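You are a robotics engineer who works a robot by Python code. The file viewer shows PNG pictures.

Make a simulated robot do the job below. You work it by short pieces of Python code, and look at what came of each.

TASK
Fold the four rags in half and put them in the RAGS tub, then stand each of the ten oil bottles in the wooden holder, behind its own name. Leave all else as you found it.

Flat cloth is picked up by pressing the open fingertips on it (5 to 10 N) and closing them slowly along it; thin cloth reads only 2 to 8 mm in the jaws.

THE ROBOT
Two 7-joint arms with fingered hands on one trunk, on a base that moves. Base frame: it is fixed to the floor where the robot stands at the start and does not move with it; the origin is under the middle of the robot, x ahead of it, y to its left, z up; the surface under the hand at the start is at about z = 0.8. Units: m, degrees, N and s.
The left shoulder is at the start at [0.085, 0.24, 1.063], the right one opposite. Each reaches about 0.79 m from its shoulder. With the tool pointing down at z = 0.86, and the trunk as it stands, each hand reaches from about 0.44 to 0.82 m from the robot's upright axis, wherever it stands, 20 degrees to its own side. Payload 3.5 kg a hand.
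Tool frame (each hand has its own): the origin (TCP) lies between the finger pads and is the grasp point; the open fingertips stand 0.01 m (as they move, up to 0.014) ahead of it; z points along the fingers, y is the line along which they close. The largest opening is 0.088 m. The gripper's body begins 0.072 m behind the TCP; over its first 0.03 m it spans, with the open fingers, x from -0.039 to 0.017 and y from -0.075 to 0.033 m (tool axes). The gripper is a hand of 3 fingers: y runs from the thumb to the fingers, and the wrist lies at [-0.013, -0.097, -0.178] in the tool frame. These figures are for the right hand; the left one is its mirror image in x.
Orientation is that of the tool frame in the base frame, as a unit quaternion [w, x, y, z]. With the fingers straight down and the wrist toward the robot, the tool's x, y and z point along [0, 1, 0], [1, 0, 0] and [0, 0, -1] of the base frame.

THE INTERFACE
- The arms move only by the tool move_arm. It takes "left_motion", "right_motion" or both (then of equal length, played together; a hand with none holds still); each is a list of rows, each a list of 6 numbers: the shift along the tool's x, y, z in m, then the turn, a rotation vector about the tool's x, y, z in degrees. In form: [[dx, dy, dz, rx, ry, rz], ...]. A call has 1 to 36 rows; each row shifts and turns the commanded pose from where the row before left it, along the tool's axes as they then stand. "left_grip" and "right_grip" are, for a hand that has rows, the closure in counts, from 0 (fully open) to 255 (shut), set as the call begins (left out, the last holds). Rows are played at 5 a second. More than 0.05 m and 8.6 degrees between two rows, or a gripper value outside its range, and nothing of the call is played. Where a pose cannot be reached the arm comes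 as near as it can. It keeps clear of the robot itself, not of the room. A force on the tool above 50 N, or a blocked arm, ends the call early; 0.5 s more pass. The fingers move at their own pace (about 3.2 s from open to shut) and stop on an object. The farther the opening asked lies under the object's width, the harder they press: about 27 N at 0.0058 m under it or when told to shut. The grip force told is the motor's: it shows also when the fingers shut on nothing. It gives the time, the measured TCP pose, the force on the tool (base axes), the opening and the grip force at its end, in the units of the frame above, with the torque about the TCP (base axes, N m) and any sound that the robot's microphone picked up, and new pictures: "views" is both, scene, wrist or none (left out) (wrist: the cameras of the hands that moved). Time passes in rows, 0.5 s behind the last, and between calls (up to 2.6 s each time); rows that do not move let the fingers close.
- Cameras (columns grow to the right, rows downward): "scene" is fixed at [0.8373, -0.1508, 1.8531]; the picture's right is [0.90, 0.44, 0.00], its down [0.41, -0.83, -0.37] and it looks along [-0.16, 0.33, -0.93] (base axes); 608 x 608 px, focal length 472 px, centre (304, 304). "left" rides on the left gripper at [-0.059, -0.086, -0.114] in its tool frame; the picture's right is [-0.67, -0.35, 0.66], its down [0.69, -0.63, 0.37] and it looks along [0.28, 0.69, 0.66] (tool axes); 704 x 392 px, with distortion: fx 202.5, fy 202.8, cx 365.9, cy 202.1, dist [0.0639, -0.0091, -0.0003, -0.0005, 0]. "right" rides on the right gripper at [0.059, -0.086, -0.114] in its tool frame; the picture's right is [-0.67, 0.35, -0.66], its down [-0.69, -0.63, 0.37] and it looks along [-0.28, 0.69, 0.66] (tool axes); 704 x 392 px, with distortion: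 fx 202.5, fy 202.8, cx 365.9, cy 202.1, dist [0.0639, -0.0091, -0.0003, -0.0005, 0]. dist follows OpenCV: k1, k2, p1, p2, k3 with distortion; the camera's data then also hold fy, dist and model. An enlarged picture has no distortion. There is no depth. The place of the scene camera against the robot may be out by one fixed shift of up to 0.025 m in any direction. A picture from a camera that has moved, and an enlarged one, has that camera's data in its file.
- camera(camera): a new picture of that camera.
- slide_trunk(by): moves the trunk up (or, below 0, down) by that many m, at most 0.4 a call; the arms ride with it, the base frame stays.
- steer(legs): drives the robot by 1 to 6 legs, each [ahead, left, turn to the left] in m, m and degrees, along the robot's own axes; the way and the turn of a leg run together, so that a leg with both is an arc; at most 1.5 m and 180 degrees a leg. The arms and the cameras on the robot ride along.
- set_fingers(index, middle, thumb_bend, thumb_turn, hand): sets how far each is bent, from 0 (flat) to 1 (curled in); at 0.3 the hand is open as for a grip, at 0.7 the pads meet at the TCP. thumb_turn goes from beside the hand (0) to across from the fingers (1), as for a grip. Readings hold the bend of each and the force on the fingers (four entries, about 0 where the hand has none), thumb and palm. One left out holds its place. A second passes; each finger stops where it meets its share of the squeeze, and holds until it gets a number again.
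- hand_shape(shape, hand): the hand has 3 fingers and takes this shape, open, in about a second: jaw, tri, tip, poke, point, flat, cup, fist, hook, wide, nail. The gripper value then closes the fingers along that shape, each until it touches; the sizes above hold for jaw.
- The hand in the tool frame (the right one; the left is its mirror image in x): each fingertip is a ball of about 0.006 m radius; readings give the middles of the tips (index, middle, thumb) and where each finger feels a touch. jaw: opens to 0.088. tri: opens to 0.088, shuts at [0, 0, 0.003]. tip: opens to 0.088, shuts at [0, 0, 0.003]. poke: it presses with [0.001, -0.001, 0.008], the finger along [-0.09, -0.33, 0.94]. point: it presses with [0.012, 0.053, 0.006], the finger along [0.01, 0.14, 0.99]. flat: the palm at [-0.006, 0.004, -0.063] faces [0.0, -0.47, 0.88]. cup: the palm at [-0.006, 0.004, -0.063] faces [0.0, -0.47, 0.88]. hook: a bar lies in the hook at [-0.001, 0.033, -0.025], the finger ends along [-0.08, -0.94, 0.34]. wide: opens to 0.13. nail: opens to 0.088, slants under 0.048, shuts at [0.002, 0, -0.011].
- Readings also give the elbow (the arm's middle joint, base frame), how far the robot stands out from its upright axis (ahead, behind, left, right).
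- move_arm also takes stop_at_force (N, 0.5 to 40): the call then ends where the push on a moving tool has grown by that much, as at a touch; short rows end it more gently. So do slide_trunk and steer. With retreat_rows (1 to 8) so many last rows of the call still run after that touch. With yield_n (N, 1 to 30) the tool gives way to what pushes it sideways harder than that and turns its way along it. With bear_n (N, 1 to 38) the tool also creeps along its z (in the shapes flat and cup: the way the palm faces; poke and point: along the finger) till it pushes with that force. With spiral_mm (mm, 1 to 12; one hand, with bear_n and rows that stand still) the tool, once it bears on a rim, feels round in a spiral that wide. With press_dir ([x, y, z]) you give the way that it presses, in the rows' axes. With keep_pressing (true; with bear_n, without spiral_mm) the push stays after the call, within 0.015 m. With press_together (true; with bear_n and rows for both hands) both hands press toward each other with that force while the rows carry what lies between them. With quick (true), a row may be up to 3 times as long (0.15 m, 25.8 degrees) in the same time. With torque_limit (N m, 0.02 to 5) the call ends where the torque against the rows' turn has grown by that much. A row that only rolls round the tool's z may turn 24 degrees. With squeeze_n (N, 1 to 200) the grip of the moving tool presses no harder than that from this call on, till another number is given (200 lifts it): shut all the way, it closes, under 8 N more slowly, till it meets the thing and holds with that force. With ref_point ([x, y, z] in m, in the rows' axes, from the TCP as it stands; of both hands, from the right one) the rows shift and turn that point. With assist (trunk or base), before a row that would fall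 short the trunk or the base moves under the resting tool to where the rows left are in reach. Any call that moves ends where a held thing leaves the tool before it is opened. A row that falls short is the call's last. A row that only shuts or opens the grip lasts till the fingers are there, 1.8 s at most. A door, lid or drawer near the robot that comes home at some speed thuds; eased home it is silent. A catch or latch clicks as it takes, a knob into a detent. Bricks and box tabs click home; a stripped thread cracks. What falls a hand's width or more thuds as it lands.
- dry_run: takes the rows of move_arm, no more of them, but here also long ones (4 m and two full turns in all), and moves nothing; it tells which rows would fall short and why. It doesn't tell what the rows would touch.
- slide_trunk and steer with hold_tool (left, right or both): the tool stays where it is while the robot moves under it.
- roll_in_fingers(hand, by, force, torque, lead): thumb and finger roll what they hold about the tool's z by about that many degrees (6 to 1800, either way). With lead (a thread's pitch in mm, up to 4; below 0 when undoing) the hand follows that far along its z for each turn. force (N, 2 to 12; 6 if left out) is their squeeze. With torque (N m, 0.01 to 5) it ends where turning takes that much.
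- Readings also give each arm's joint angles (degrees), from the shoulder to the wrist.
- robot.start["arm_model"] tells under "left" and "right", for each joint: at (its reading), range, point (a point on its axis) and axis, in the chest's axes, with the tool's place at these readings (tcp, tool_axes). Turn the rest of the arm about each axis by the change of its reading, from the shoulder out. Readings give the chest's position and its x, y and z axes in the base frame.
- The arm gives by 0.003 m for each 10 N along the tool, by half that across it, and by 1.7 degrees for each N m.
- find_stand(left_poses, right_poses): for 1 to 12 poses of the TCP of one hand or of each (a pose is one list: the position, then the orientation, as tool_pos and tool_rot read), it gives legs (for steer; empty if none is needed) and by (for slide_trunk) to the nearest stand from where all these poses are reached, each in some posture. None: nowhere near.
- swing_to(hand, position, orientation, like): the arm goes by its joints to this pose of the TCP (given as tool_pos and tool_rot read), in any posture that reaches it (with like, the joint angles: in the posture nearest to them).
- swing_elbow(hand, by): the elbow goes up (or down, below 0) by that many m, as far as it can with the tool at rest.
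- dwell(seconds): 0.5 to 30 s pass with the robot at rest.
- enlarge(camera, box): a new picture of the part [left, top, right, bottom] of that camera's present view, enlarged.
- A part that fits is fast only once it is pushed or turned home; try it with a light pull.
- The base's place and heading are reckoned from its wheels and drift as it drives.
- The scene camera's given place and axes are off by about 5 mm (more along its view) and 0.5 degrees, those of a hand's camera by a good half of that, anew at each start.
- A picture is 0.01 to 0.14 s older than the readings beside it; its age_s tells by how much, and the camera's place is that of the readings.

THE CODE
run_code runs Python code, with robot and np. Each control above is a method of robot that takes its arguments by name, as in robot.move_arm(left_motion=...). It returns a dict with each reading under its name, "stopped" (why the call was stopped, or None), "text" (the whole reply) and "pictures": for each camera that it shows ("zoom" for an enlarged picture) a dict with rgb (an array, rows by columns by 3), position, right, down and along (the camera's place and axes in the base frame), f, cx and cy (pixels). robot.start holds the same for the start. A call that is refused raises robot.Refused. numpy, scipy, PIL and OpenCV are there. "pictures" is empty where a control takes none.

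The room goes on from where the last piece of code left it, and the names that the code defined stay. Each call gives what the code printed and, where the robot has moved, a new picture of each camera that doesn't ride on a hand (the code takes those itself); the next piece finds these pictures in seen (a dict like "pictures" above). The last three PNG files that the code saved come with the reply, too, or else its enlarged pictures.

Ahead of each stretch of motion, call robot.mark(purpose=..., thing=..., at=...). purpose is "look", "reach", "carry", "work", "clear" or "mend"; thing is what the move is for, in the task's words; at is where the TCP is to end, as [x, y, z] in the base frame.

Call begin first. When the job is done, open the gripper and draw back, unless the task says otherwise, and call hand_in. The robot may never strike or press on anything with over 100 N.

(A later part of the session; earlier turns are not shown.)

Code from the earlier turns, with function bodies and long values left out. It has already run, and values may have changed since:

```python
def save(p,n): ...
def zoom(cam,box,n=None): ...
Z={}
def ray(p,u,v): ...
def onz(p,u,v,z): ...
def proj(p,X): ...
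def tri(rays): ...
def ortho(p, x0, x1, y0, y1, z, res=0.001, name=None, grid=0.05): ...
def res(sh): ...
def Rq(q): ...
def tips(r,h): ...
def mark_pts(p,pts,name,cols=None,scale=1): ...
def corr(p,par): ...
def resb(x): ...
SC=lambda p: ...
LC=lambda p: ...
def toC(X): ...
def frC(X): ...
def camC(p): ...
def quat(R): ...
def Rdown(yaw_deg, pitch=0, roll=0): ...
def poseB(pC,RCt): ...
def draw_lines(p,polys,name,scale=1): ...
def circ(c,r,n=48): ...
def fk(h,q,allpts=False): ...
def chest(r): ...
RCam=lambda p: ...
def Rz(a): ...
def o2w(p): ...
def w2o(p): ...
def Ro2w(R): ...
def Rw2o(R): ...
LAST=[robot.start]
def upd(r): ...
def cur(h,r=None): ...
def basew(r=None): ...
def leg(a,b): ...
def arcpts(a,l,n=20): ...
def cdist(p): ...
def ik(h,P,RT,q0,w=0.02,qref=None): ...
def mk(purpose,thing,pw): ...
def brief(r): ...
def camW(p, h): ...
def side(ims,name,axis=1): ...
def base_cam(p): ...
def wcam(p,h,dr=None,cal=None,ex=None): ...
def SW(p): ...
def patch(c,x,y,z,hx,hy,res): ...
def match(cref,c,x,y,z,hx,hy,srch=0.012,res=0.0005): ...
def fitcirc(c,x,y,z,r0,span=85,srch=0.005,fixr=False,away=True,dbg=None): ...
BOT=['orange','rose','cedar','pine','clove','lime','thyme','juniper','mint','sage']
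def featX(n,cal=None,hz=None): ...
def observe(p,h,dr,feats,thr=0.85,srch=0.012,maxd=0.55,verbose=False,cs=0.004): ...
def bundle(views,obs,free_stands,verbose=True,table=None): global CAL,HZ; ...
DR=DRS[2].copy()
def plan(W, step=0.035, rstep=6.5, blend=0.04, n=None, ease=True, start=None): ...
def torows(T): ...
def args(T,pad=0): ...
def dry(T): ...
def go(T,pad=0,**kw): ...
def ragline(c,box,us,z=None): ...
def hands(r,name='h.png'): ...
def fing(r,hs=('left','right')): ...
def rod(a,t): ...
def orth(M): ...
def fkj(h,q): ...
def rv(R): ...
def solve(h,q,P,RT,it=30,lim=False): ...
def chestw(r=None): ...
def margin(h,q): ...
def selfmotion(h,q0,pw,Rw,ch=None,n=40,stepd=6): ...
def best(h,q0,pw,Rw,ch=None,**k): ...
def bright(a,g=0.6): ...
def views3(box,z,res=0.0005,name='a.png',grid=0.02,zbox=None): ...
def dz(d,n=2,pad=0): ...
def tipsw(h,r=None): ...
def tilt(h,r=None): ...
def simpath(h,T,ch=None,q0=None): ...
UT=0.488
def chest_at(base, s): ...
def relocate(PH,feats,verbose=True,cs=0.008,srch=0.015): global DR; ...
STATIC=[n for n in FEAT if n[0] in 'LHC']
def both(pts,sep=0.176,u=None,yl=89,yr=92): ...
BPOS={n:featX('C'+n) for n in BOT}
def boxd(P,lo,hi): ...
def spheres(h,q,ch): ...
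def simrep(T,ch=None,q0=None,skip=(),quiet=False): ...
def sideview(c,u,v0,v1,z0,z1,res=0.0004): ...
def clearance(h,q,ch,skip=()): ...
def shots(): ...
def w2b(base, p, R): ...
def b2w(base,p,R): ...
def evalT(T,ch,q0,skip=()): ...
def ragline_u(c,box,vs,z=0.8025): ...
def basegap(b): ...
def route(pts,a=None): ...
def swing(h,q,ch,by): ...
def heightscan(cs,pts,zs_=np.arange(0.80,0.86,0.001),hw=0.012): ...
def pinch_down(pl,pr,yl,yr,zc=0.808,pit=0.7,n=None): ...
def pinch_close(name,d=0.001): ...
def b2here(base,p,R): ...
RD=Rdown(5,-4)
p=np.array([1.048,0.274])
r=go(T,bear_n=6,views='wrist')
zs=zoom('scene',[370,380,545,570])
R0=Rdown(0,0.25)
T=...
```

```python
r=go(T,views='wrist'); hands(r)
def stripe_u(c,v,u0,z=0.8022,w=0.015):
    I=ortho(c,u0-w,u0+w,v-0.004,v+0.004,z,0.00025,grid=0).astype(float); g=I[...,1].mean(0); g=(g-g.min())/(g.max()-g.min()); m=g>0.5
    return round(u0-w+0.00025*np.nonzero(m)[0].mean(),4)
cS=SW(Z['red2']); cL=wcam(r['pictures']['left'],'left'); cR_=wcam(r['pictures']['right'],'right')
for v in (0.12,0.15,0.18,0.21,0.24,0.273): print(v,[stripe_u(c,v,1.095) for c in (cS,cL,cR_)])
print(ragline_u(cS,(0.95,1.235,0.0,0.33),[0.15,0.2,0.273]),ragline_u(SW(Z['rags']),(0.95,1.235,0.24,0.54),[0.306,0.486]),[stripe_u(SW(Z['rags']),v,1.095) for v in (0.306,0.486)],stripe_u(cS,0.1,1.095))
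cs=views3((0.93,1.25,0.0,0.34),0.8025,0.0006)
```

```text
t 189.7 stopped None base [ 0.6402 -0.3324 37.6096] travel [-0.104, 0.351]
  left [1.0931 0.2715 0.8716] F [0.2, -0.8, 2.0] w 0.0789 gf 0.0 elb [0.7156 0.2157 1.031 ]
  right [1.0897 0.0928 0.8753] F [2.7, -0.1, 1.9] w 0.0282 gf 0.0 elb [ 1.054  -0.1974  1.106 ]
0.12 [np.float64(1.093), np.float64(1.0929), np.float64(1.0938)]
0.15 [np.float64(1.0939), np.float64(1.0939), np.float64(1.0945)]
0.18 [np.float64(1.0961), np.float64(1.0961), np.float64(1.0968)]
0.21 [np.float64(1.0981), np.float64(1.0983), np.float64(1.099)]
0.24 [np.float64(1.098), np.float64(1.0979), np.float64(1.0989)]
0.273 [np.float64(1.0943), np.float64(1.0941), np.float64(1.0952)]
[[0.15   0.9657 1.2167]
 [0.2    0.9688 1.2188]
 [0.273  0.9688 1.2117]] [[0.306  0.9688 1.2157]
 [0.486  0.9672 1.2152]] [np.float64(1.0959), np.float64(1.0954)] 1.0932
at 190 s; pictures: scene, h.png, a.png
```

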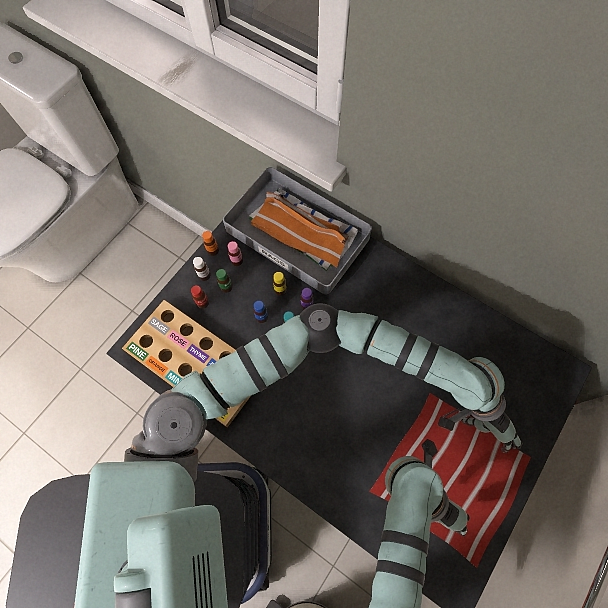

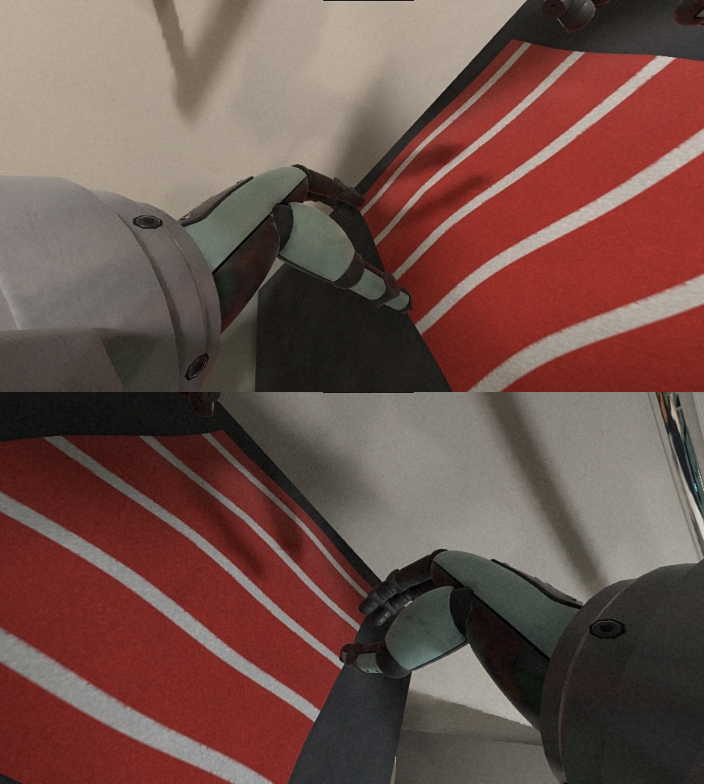

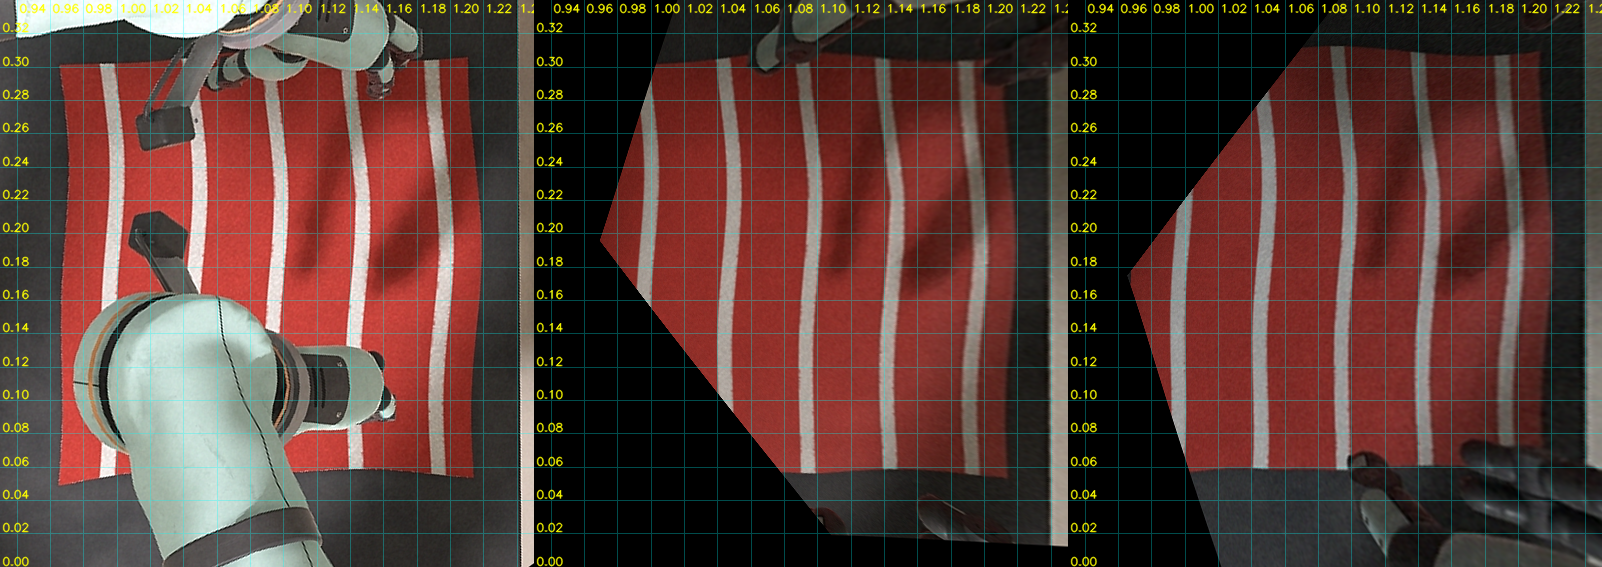

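```python
RL=Rdown(1,0.25); RR=Rdown(0,0.25); pl=(1.0903,0.273); pr=(1.0898,0.093)
T={h:[cur(h)]+[(np.array([p[0],p[1],z]),R) for z in (0.868,0.855,0.84,0.828,0.819,0.8135,0.8105,0.8078,0.8078)] for h,p,R in (('left',pl,RL),('right',pr,RR))}
r=go(T,left_grip=108,right_grip=108,squeeze_n=200); fing(r)
for h in ('left','right'): print(h,tipsw(h),tilt(h),r[h+'_moment'])
```

```text
t 191.6 stopped None base [ 0.6402 -0.3324 37.6096] travel [-0.104, 0.351]
  left [1.09   0.2729 0.8107] F [1.4, 0.5, 7.6] w 0.0513 gf 0.0 elb [0.7113 0.2169 1.004 ]
  right [1.0894 0.0934 0.8104] F [0.8, 1.6, 5.7] w 0.0501 gf 0.0 elb [ 1.0589 -0.1904  1.064 ]
  left ff [0.1, 0.0, 0.1, 0.0, 0.0, 0.0] tips [[-0.0056, 0.0321, 0.004], [0.0092, 0.0307, 0.0025], [-0.0002, -0.0317, 0.0025]]
  right ff [0.0, 0.0, 0.1, 0.0, 0.0, 0.1] tips [[0.0049, 0.0302, 0.0037], [-0.0095, 0.0311, 0.0026], [-0.0004, -0.0323, 0.002]]
left [[1.1222 0.2675 0.8069]
 [1.1207 0.2823 0.8084]
 [1.0584 0.2725 0.808 ]] [ 0.4054  0.4109 -0.0458] [0.36, 0.1, 0.1]
right [[1.1196 0.0984 0.807 ]
 [1.1205 0.084  0.808 ]
 [1.0571 0.093  0.8081]] [0.0801 0.529  0.4543] [-0.09, -0.18, 0.03]
at 192 s; pictures: scene
```

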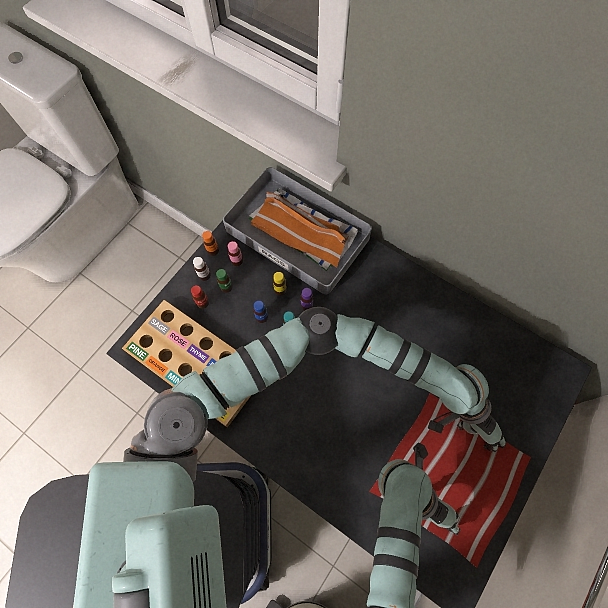

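```python
r=pinch_close('red rag',0.001)
cs=views3((0.95,1.24,0.03,0.33),0.8025,0.0006)
zl2=zoom('left',[530,0,680,84]); zr2=zoom('right',[60,0,210,84])
side([bright(zl2['rgb'],0.7),bright(zr2['rgb'],0.7)],'h.png',0)
```

```text
t 193.1 stopped None base [ 0.6402 -0.3324 37.6096] travel [-0.104, 0.351]
  left [1.0905 0.2713 0.8088] F [1.3, -2.0, 4.2] w 0.0138 gf 5.7 elb [0.7113 0.2169 1.003 ]
  right [1.0907 0.0921 0.8085] F [1.5, -2.8, 6.7] w 0.0153 gf 3.7 elb [ 1.06   -0.1912  1.063 ]
  left ff [0.1, 0.1, 0.1, 0.0, 0.1, 0.0] tips [[-0.0036, 0.0061, 0.0013], [0.0089, 0.0081, 0.0012], [-0.0011, -0.0064, -0.0019]]
  right ff [0.1, 0.1, 0.1, 0.1, 0.1, 0.0] tips [[0.0053, 0.0089, 0.001], [-0.0094, 0.0118, 0.0008], [0.0012, -0.0041, -0.0013]]
at 194 s; pictures: scene, b.png, a.png, h.png
```

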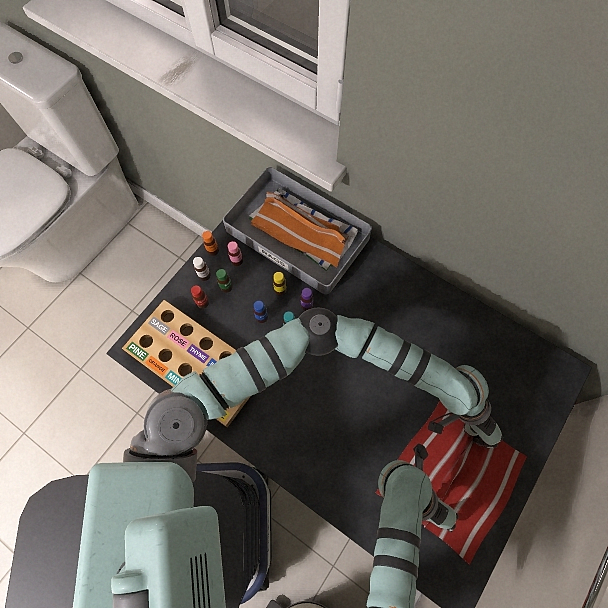

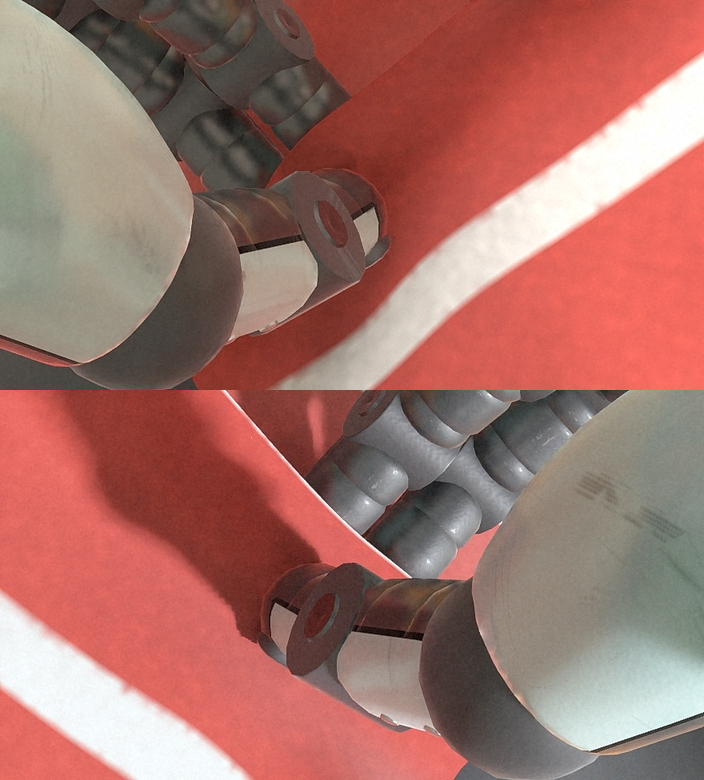

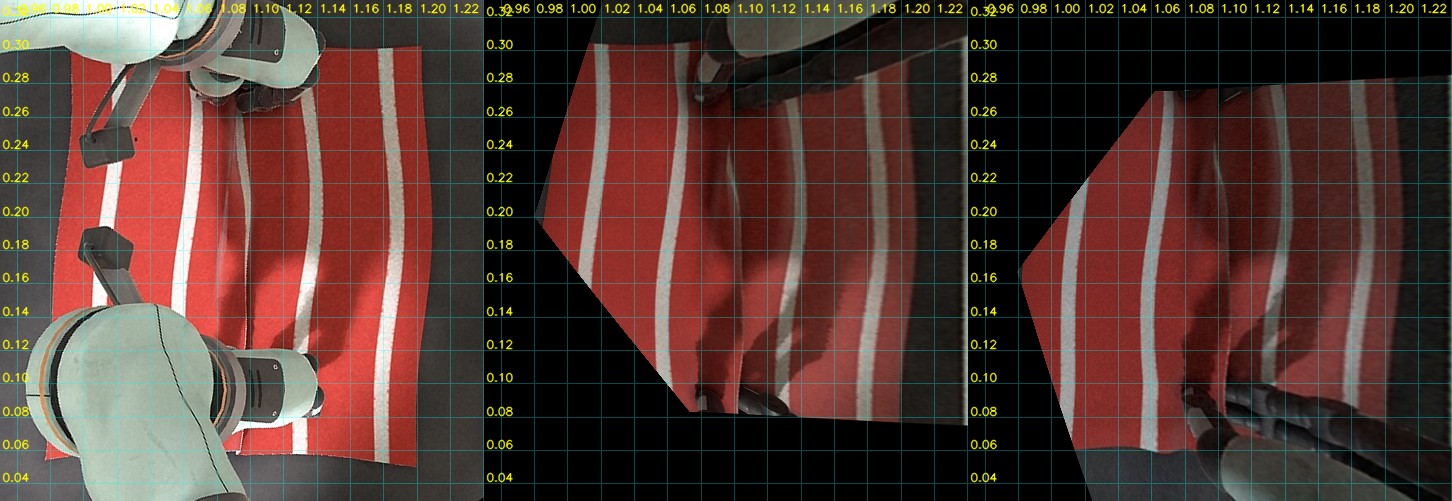

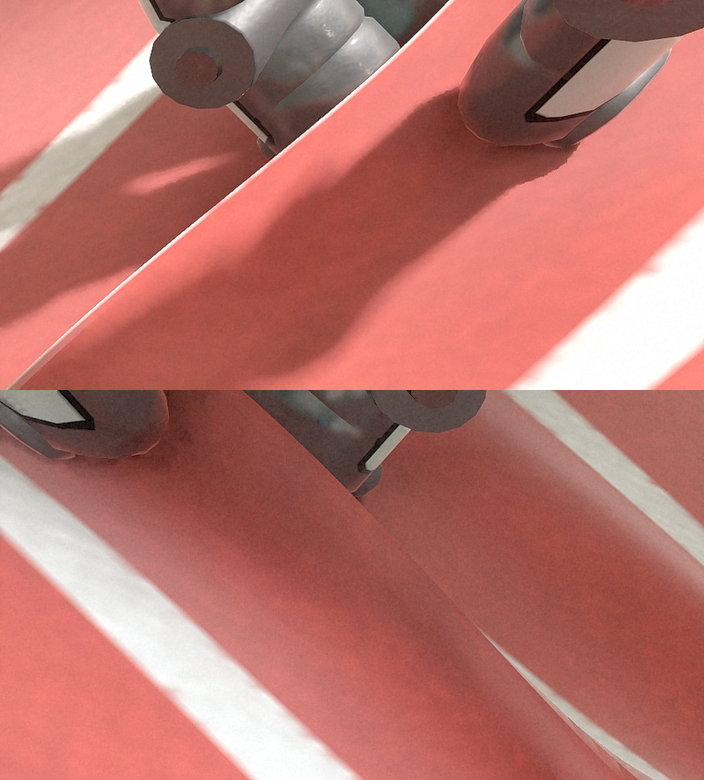

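```python
mk('carry','red rag',[UT+0.088,0.50,0.84])
rows=[[0,0,-d,0,0,0] for d in (0.0005,0.001,0.001,0.001,0.0015,0.003,0.006,0.009,0.011,0.010)]
r=upd(robot.move_arm(left_motion=rows,right_motion=rows,left_grip=255,right_grip=255,squeeze_n=14,views='wrist')); brief(r); fing(r); hands(r)
```

```text
t 197.0 stopped None base [ 0.6402 -0.3324 37.6096] travel [-0.104, 0.351]
  left [1.0896 0.273  0.8514] F [1.8, -0.4, 0.1] w 0.0 gf 14.3 elb [0.709  0.2186 1.023 ]
  right [1.0898 0.0934 0.8501] F [0.7, -2.9, 0.3] w 0.0036 gf 14.1 elb [ 1.0578 -0.1957  1.091 ]
  left ff [0.0, 0.0, 0.1, 0.1, 0.1, 0.1] tips [[-0.0088, 0.001, 0.0026], [0.0101, 0.0, 0.0026], [-0.0012, -0.0067, 0.0017]]
  right ff [0.0, 0.0, 0.0, 0.1, 0.0, 0.1] tips [[0.0039, 0.0056, 0.0026], [-0.0095, 0.0064, 0.0022], [-0.0005, -0.003, 0.001]]
at 197 s; pictures: scene, h.png
```

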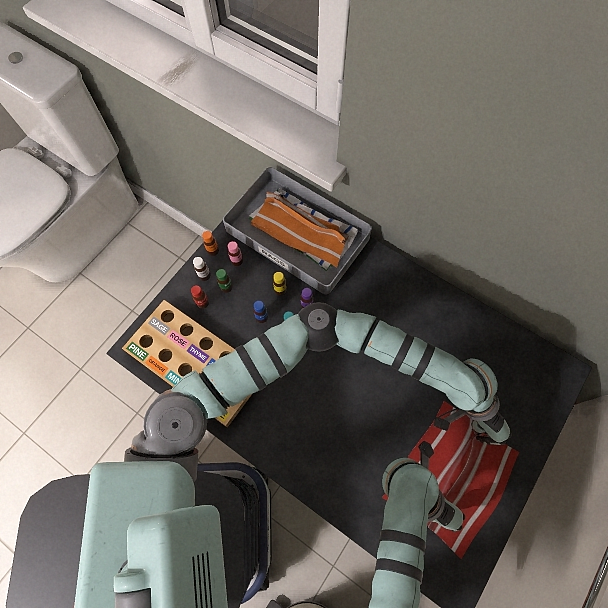

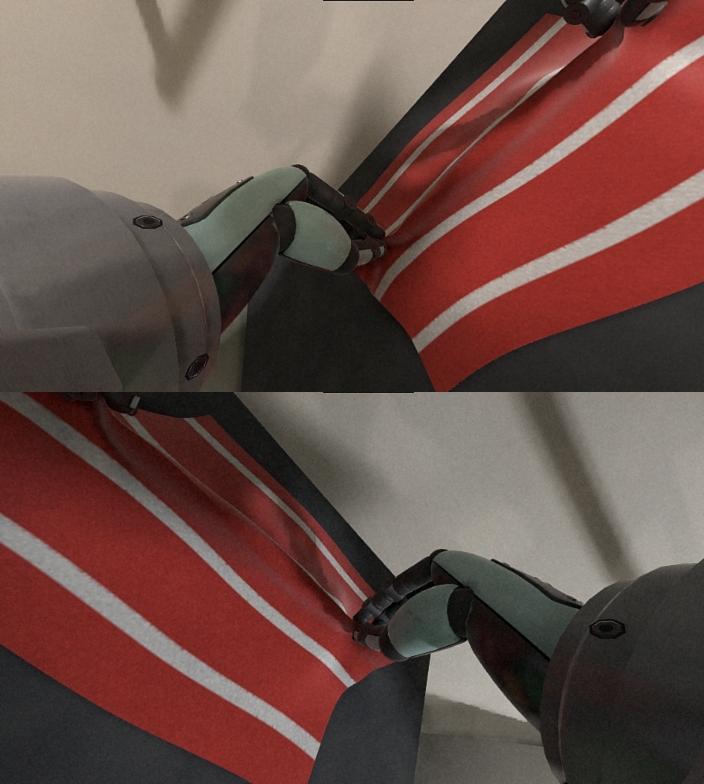

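```python
ST=[0.49,-0.299,90]; sep=0.176
W={'left':[([1.085,0.265,0.97],Rdown(0))],'right':[([1.085,0.088,0.97],Rdown(0))]}
Wt=both([(0.25,1.035,0)],sep=sep,yl=89,yr=91)
for f in (0.33,0.66,1.0):
    c0=np.array([1.085,0.1765,0.97]); pl,Rl=w2b(ST,*Wt['left'][0]); pr,Rr_=w2b(ST,*Wt['right'][0]); c1=(pl+pr)/2
    c=c0+(c1-c0)*f; c[2]=min(1.035,0.97+0.065*f*1.6); yaw=basew()[2]*f; d=np.array([-np.sin(np.radians(yaw)),np.cos(np.radians(yaw)),0])*sep/2
    W['left'].append((c+d,Rdown(yaw-f))); W['right'].append((c-d,Rdown(yaw+f)))
T=plan(W,step=0.022,rstep=4.5,blend=0.03); e=simrep(T)
r=go(T,views='wrist'); fing(r); hands(r)
```

```text
left q [137.  64. -86. 109. 117. -97. 104.] margin 32.6 j1 err 0.0 elb [0.6894 0.1739 1.1895] [('table', 0.091, 'knuckle'), ('sage', 0.092, 'upper'), ('mint', 0.105, 'fore')]
right q [ 136.   63.  -84.  108. -123.   98. -135.] margin 28.3 j5 err 0.0 elb [ 1.141  -0.4102  1.1864] [('table', 0.09, 'knuckle'), ('rail', 0.094, 'fore'), ('rwall', 0.143, 'fore')]
t 202.7 stopped None base [ 0.6402 -0.3324 37.6096] travel [-0.104, 0.351]
  left [1.0213 0.0733 1.0345] F [1.1, 0.1, 1.6] w 0.0 gf 14.2 elb [0.6898 0.1734 1.188 ]
  right [ 1.1264 -0.0651  1.0349] F [1.0, 0.6, -0.1] w 0.0033 gf 14.1 elb [ 1.1386 -0.4107  1.189 ]
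  left ff [0.0, 0.0, 0.1, 0.0, 0.1, 0.0] tips [[-0.0034, 0.0028, 0.0037], [0.0097, -0.0012, 0.0026], [-0.0012, -0.0067, 0.0017]]
  right ff [0.0, 0.0, 0.1, 0.0, 0.0, 0.0] tips [[0.0064, 0.0057, 0.0033], [-0.0095, 0.0064, 0.0022], [-0.0007, -0.0032, 0.0024]]
at 203 s; pictures: scene, h.png
```

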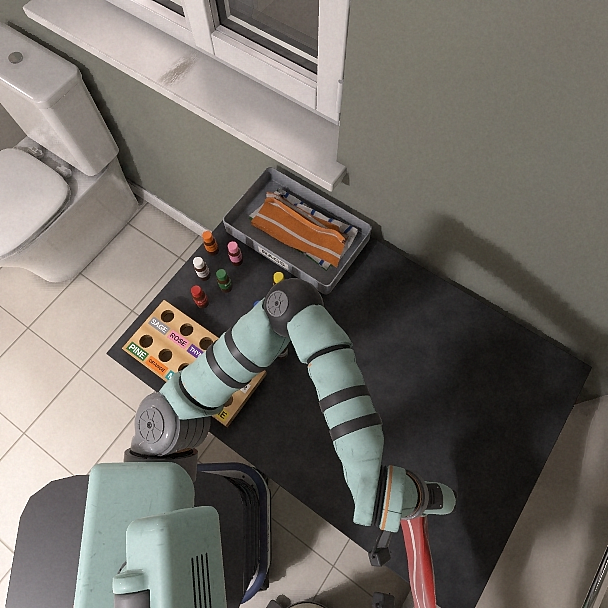

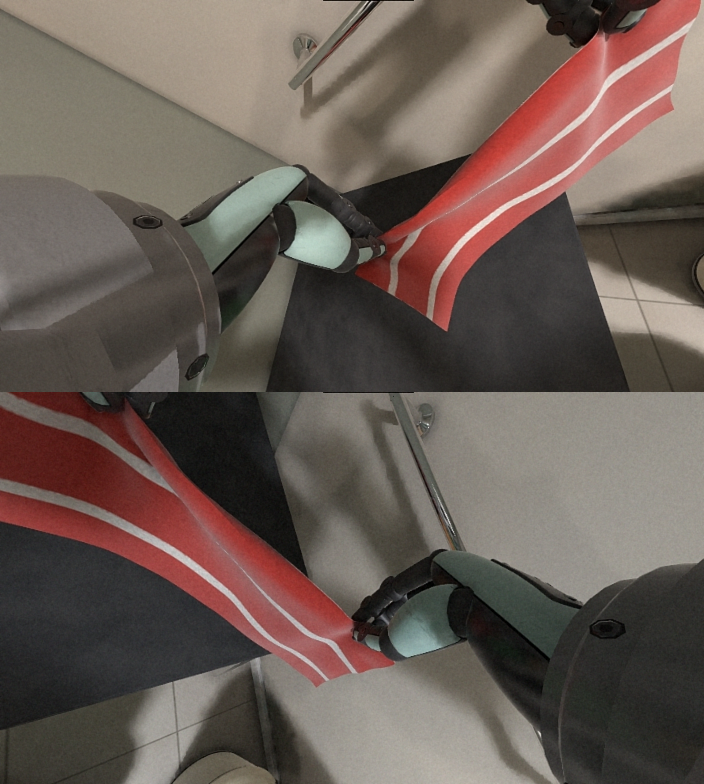

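```python
legs,allp=route([[0.552,-0.337,78],ST])
r=upd(robot.steer(legs=legs)); brief(r)
PH=shots(); side([PH[h]['rgb'] for h in PH],'h.png',0)
ob=relocate(PH,STATIC); print(basew(),cur('left')[0],cur('right')[0],tilt('left'),tilt('right'))
zs=zoom('scene',[150,180,370,400],'a.png')
```

```text
legs [[-0.052, 0.074, 40.39], [0.031, 0.066, 12.0]] min gap table 0.023 floor things 0.044
t 206.2 stopped None base [ 0.4894 -0.2918 89.0096] travel [-0.104, 0.351]
  left [0.4129 0.2554 1.0335] F [1.3, 0.5, 1.1] w 0.0 gf 13.8 elb [0.1284 0.058  1.188 ]
  right [0.5871 0.252  1.0348] F [0.9, -0.8, 1.0] w 0.0039 gf 13.5 elb [0.8656 0.0448 1.188 ]
relocate {'left': ['Cclove', 'Cjuniper', 'Cmint'], 'right': ['Cjuniper', 'Csage']} DR [-0.012  -0.0031  1.1096] -> [-0.01   -0.0078  1.4954] res 1.38 0.47
[ 0.4933 -0.2932 89.3954] [0.4132 0.2534 1.0335] [0.5873 0.2512 1.0348] [88.5214  0.114   0.0122] [90.2543 -0.2073 -0.249 ]
at 207 s; pictures: scene, h.png, a.png
```

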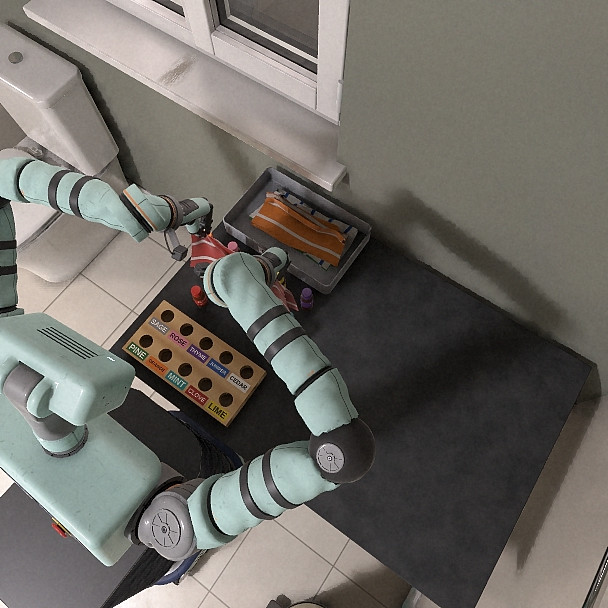

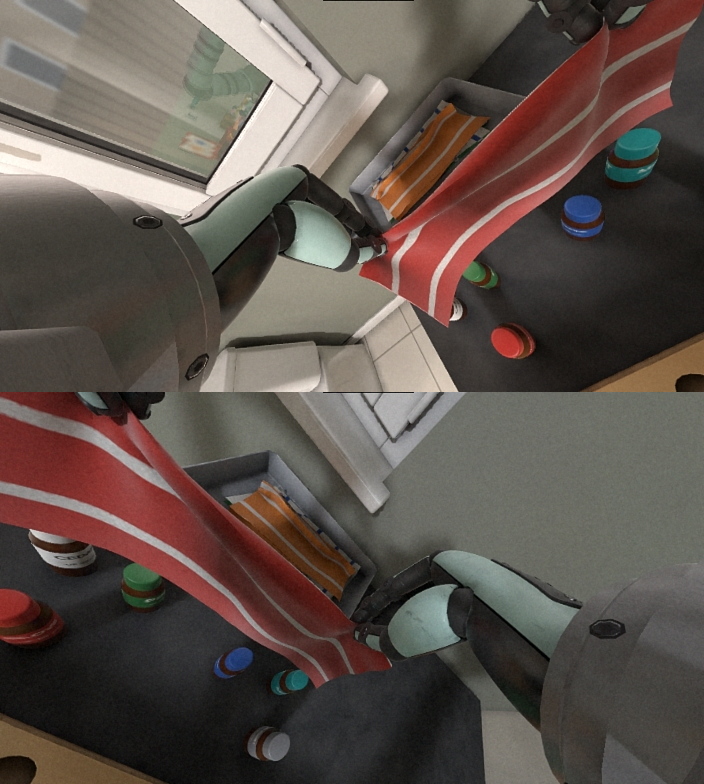

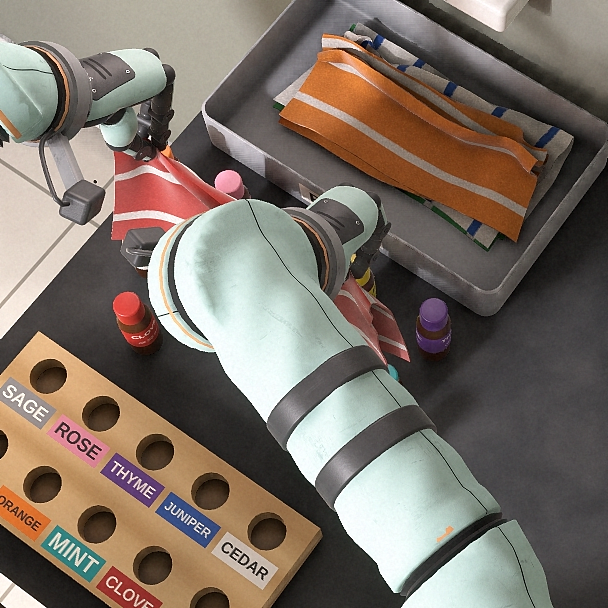

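```python
c=SW(zs); cl=wcam(PH['left'],'left'); cr=wcam(PH['right'],'right')
print('near left',tri([ray(c,112,237),ray(cl,450,325)]),'near right',tri([ray(c,386,366),ray(cr,317,295),ray(cl,672,107)]))
o,d=ray(c,410,361); print([o+d*(z_-o[2])/d[2] for z_ in (0.90,0.915,0.93)])
zt=zoom('scene',[240,175,370,290]); zl=zoom('left',[365,90,505,230]); zr=zoom('right',[215,75,375,215])
cs=[SW(zt),wcam(zl,'left'),wcam(zr,'right')]
side([zl['rgb'],zr['rgb']],'a.png',0)
for u in (0.39,0.42,0.45): print(u,[(float(a),b) for a,b in heightscan(cs,[(u,v) for v in (0.425,0.445,0.48,0.49,0.50,0.51,0.53)],zs_=np.arange(0.80,0.87,0.001),hw=0.008)])
for u in (0.53,0.57): print(u,[(float(a),b) for a,b in heightscan(cs[::2],[(u,v) for v in (0.425,0.455,0.48,0.49,0.50,0.51,0.53)],zs_=np.arange(0.80,0.87,0.001),hw=0.008)])
```

```text
near left (array([0.4056, 0.1943, 0.967 ]), [0.00013114398747529892, 0.00013114398747527442]) near right (array([0.6271, 0.2383, 0.9227]), [0.003621036270202463, 0.00229637523655633, 0.0019996684048807205])
[array([0.6338, 0.2627, 0.9   ]), array([0.6372, 0.2583, 0.915 ]), array([0.6407, 0.2538, 0.93  ])]
0.39 [(0.817, 0.92), (0.816, 1.0), (0.818, 0.96), (0.818, 0.92), (0.831, 0.72), (0.831, 0.91), (0.869, 0.9)]
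0.42 [(0.817, 0.98), (0.814, 1.0), (0.8, 0.94), (0.842, 0.93), (0.8, 0.73), (0.857, 0.62), (0.817, 0.95)]
0.45 [(0.817, 0.96), (0.814, 1.0), (0.823, 0.9), (0.841, 0.89), (0.866, 0.74), (0.857, 0.79), (0.869, 0.87)]
0.53 [(0.819, 0.94), (0.814, 1.0), (0.829, 0.91), (0.826, 0.72), (0.869, 0.88), (0.84, 0.82), (0.835, 0.95)]
0.57 [(0.821, 0.84), (0.817, 0.99), (0.834, 0.83), (0.831, 0.96), (0.832, 0.74), (0.861, 0.68), (0.862, 0.94)]
at 207 s; pictures: a.png
```

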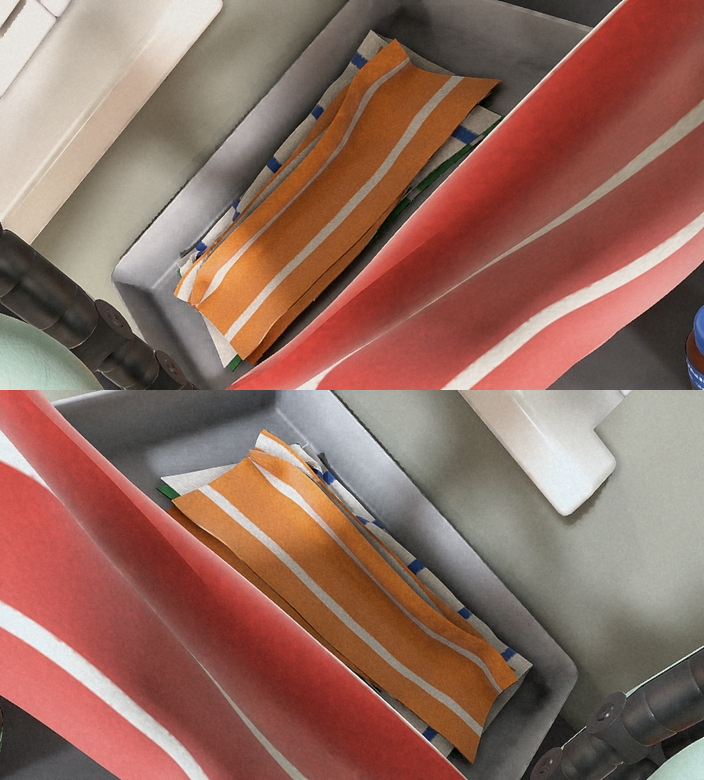

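```python
def both2(pts,sep=0.176):
    W={'left':[],'right':[]}
    for v,z,pit,yaw in pts:
        d=np.array([-np.sin(np.radians(yaw)),np.cos(np.radians(yaw)),0])*sep/2; c=np.array([UT,v,z])
        W['left'].append((c+d,Rdown(yaw-1,pit))); W['right'].append((c-d,Rdown(yaw+1,pit)))
    return W
T=plan(both2([(0.392,1.03,0,83),(0.394,0.922,0,83),(0.435,0.908,4,86),(0.474,0.849,9,90),(0.506,0.843,10,90)]),step=0.017,blend=[0.04,0.02,0.02,0.012])
print(len(T['left'])); simrep(T); r=go(T,views='wrist'); fing(r); hands(r)
cs=views3((0.31,0.67,0.34,0.58),0.82,0.0007)
zoom('scene',[210,150,390,330],'b.png');
```

```text
28
left q [107.  36. -84.  52.  78. -58.  69.] margin 33.3 j1 err 0.0 elb [0.2284 0.1407 1.0287] [('sill', 0.017, 'knuckle'), ('rimB', 0.048, 'knuckle'), ('rimL', 0.06, 'knuckle')]
right q [ 109.   30.  -86.   45. -130.   57. -144.] margin 28.5 j7 err 0.0 elb [0.7402 0.136  1.0283] [('sill', 0.029, 'knuckle'), ('rimB', 0.048, 'knuckle'), ('rimR', 0.059, 'knuckle')]
t 213.6 stopped None base [ 0.4934 -0.2933 89.2954] travel [-0.104, 0.351]
  left [0.4005 0.5053 0.8437] F [0.5, -1.9, 1.8] w 0.0 gf 13.9 elb [0.2258 0.1395 1.028 ]
  right [0.576  0.506  0.8445] F [-0.3, -0.4, 0.5] w 0.0039 gf 13.9 elb [0.7426 0.1343 1.033 ]
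  left ff [0.0, 0.1, 0.0, 0.1, 0.1, 0.0] tips [[-0.0034, 0.0028, 0.0037], [0.0097, -0.0028, 0.0018], [-0.0018, -0.0068, 0.0029]]
  right ff [0.0, 0.1, 0.0, 0.0, 0.0, 0.1] tips [[0.0057, 0.0048, 0.0025], [-0.0084, 0.0058, 0.0021], [-0.0023, -0.0028, 0.0017]]
at 214 s; pictures: scene, h.png, a.png, b.png
```

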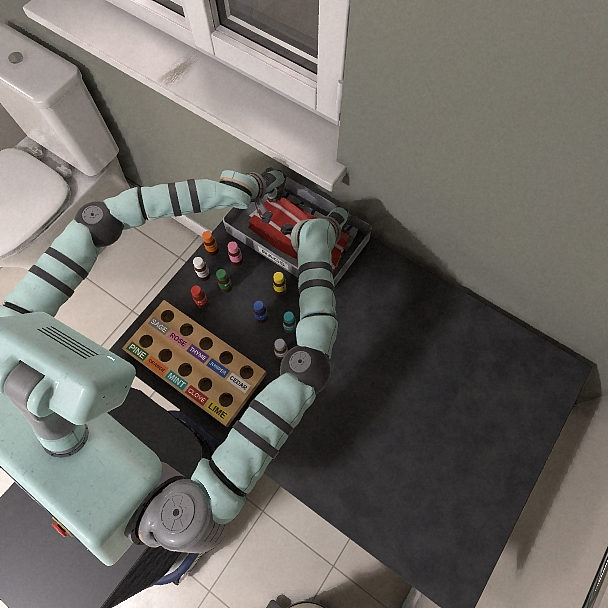

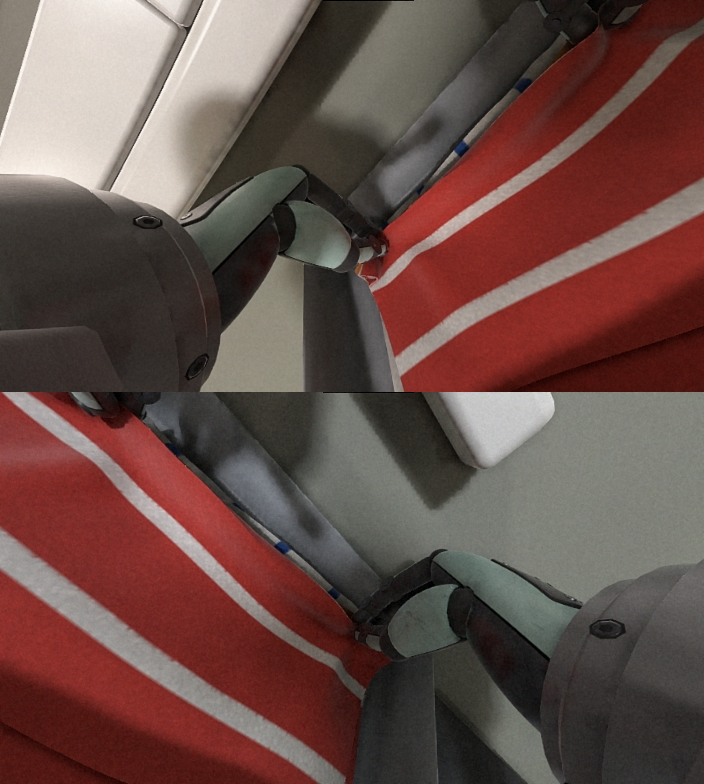

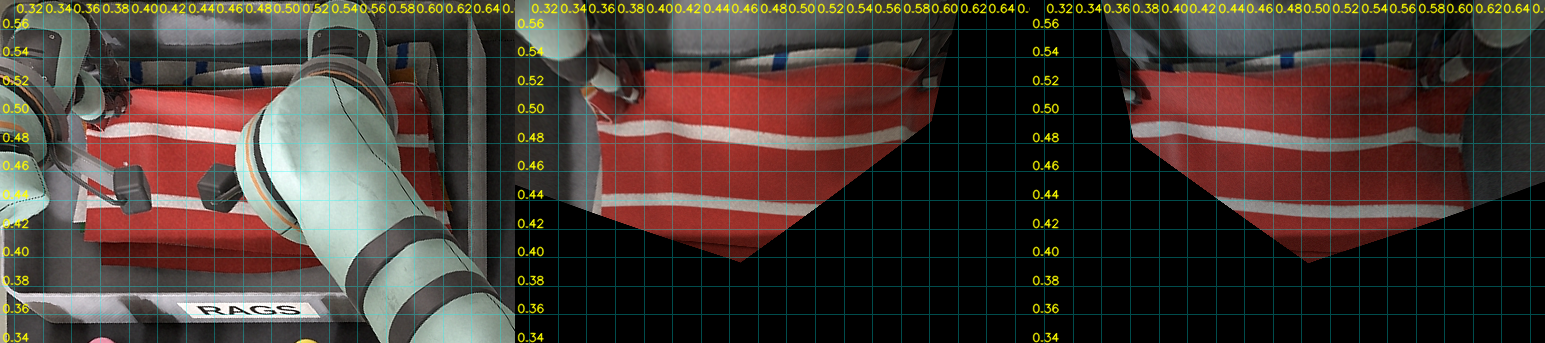

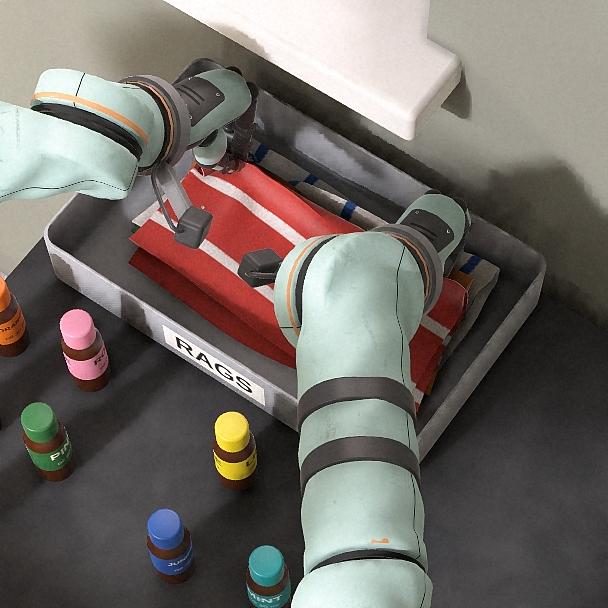

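```python
HP={n:featX('H'+n) for n in BOT}
# bottle outline from the start pictures
c=SW(Z['b2']); polys=[]
for n in ('juniper','mint','sage','lime','thyme'):
    p=BPOS[n]
    for z_,r_,col in ((0.8828,0.0113,(255,0,255)),(0.865,0.0113,(0,255,0)),(0.852,0.0138,(0,255,255)),(0.802,0.0138,(255,255,0))): polys.append((circ([p[0],p[1],z_],r_),col))
draw_lines(c,polys,'a.png',2)
q0={h:LAST[0][h+'_joint angles'] for h in ('left','right')}
order=['pine','orange','mint','clove','lime','sage','rose','thyme','juniper','cedar']
def seqeval(base,s,yaw,q):
    ch=chest_at(base,s); R=Rdown(yaw); worst=(999,); emax=0; cmin=(9,); zmin=9
    for n in order:
        b=BPOS[n]; hp=HP[n]
        pts=[[b[0],b[1],0.93],[b[0],b[1],0.872],[b[0],b[1],0.975],[(b[0]+hp[0])/2,(b[1]+hp[1])/2,0.975],[hp[0],hp[1],0.975],[hp[0],hp[1],0.877],[hp[0],hp[1],0.93],[(b[0]+hp[0])/2,0.17,0.93]]
        o=simpath('left',[(np.array(p),R) for p in pts],ch,q); q=o[-1][0]
        for x in o:
            m=margin('left',x[0]); worst=min(worst,(round(m.min()),n,int(m.argmin()+1))); emax=max(emax,x[2]); zmin=min(zmin,x[1][3][2])
    return worst,round(emax,4),round(zmin,3),np.round(q)
for base in ([0.49,-0.39,90],[0.56,-0.39,90],[0.62,-0.39,90],[0.62,-0.36,90],[0.56,-0.36,90]):
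  for s in (-0.05,):
    for yaw in (90,75,60): print(base,s,yaw,seqeval(base,s,yaw,q0['left']))
```

```text
[0.49, -0.39, 90] -0.05 90 ((-4, 'pine', 4), np.float64(0.0172), np.float64(0.983), array([ 107.,   40.,  -61.,  104.,  101., -121.,  123.]))
[0.49, -0.39, 90] -0.05 75 ((-101, 'thyme', 4), np.float64(0.0113), np.float64(0.997), array([149., -38., -56., -83., 125., -79., -10.]))
[0.49, -0.39, 90] -0.05 60 ((-102, 'thyme', 4), np.float64(0.012), np.float64(0.989), array([142., -36., -66., -83., 142., -92., -21.]))
[0.56, -0.39, 90] -0.05 90 ((-9, 'pine', 4), np.float64(0.0), np.float64(1.06), array([123.,  58., -85., 113., 100., -93., 113.]))
[0.56, -0.39, 90] -0.05 75 ((-9, 'pine', 4), np.float64(0.0), np.float64(1.068), array([ 134.,   62., -101.,  113.,   97.,  -68.,   91.]))
[0.56, -0.39, 90] -0.05 60 ((-6, 'pine', 4), np.float64(0.0), np.float64(1.06), array([ 145.,   61., -117.,  112.,  102.,  -45.,   64.]))
[0.62, -0.39, 90] -0.05 90 ((-10, 'pine', 4), np.float64(0.0), np.float64(1.075), array([126.,  69., -92., 117.,  98., -84., 105.]))
[0.62, -0.39, 90] -0.05 75 ((-8, 'orange', 4), np.float64(0.0), np.float64(1.069), array([ 135.,   72., -105.,  117.,   97.,  -64.,   82.]))
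[0.62, -0.39, 90] -0.05 60 ((-6, 'orange', 4), np.float64(0.0), np.float64(1.059), array([ 140.,   73., -114.,  115.,  104.,  -48.,   55.]))
[0.62, -0.36, 90] -0.05 90 ((-16, 'pine', 4), np.float64(0.0), np.float64(1.084), array([129.,  71., -94., 124.,  99., -85., 110.]))
[0.62, -0.36, 90] -0.05 75 ((-15, 'orange', 4), np.float64(0.0), np.float64(1.078), array([ 139.,   74., -107.,  124.,   96.,  -64.,   87.]))
[0.62, -0.36, 90] -0.05 60 ((-12, 'orange', 4), np.float64(0.0), np.float64(1.069), array([ 146.,   75., -118.,  121.,  101.,  -48.,   61.]))
[0.56, -0.36, 90] -0.05 90 ((-15, 'pine', 4), np.float64(0.0), np.float64(1.073), array([127.,  60., -88., 119., 101., -93., 118.]))
[0.56, -0.36, 90] -0.05 75 ((-15, 'pine', 4), np.float64(0.0), np.float64(1.076), array([ 138.,   63., -104.,  120.,   97.,  -67.,   96.]))
[0.56, -0.36, 90] -0.05 60 ((-12, 'pine', 4), np.float64(0.0), np.float64(1.068), array([ 153.,   61., -125.,  118.,   99.,  -40.,   70.]))
at 214 s; pictures: a.png
```

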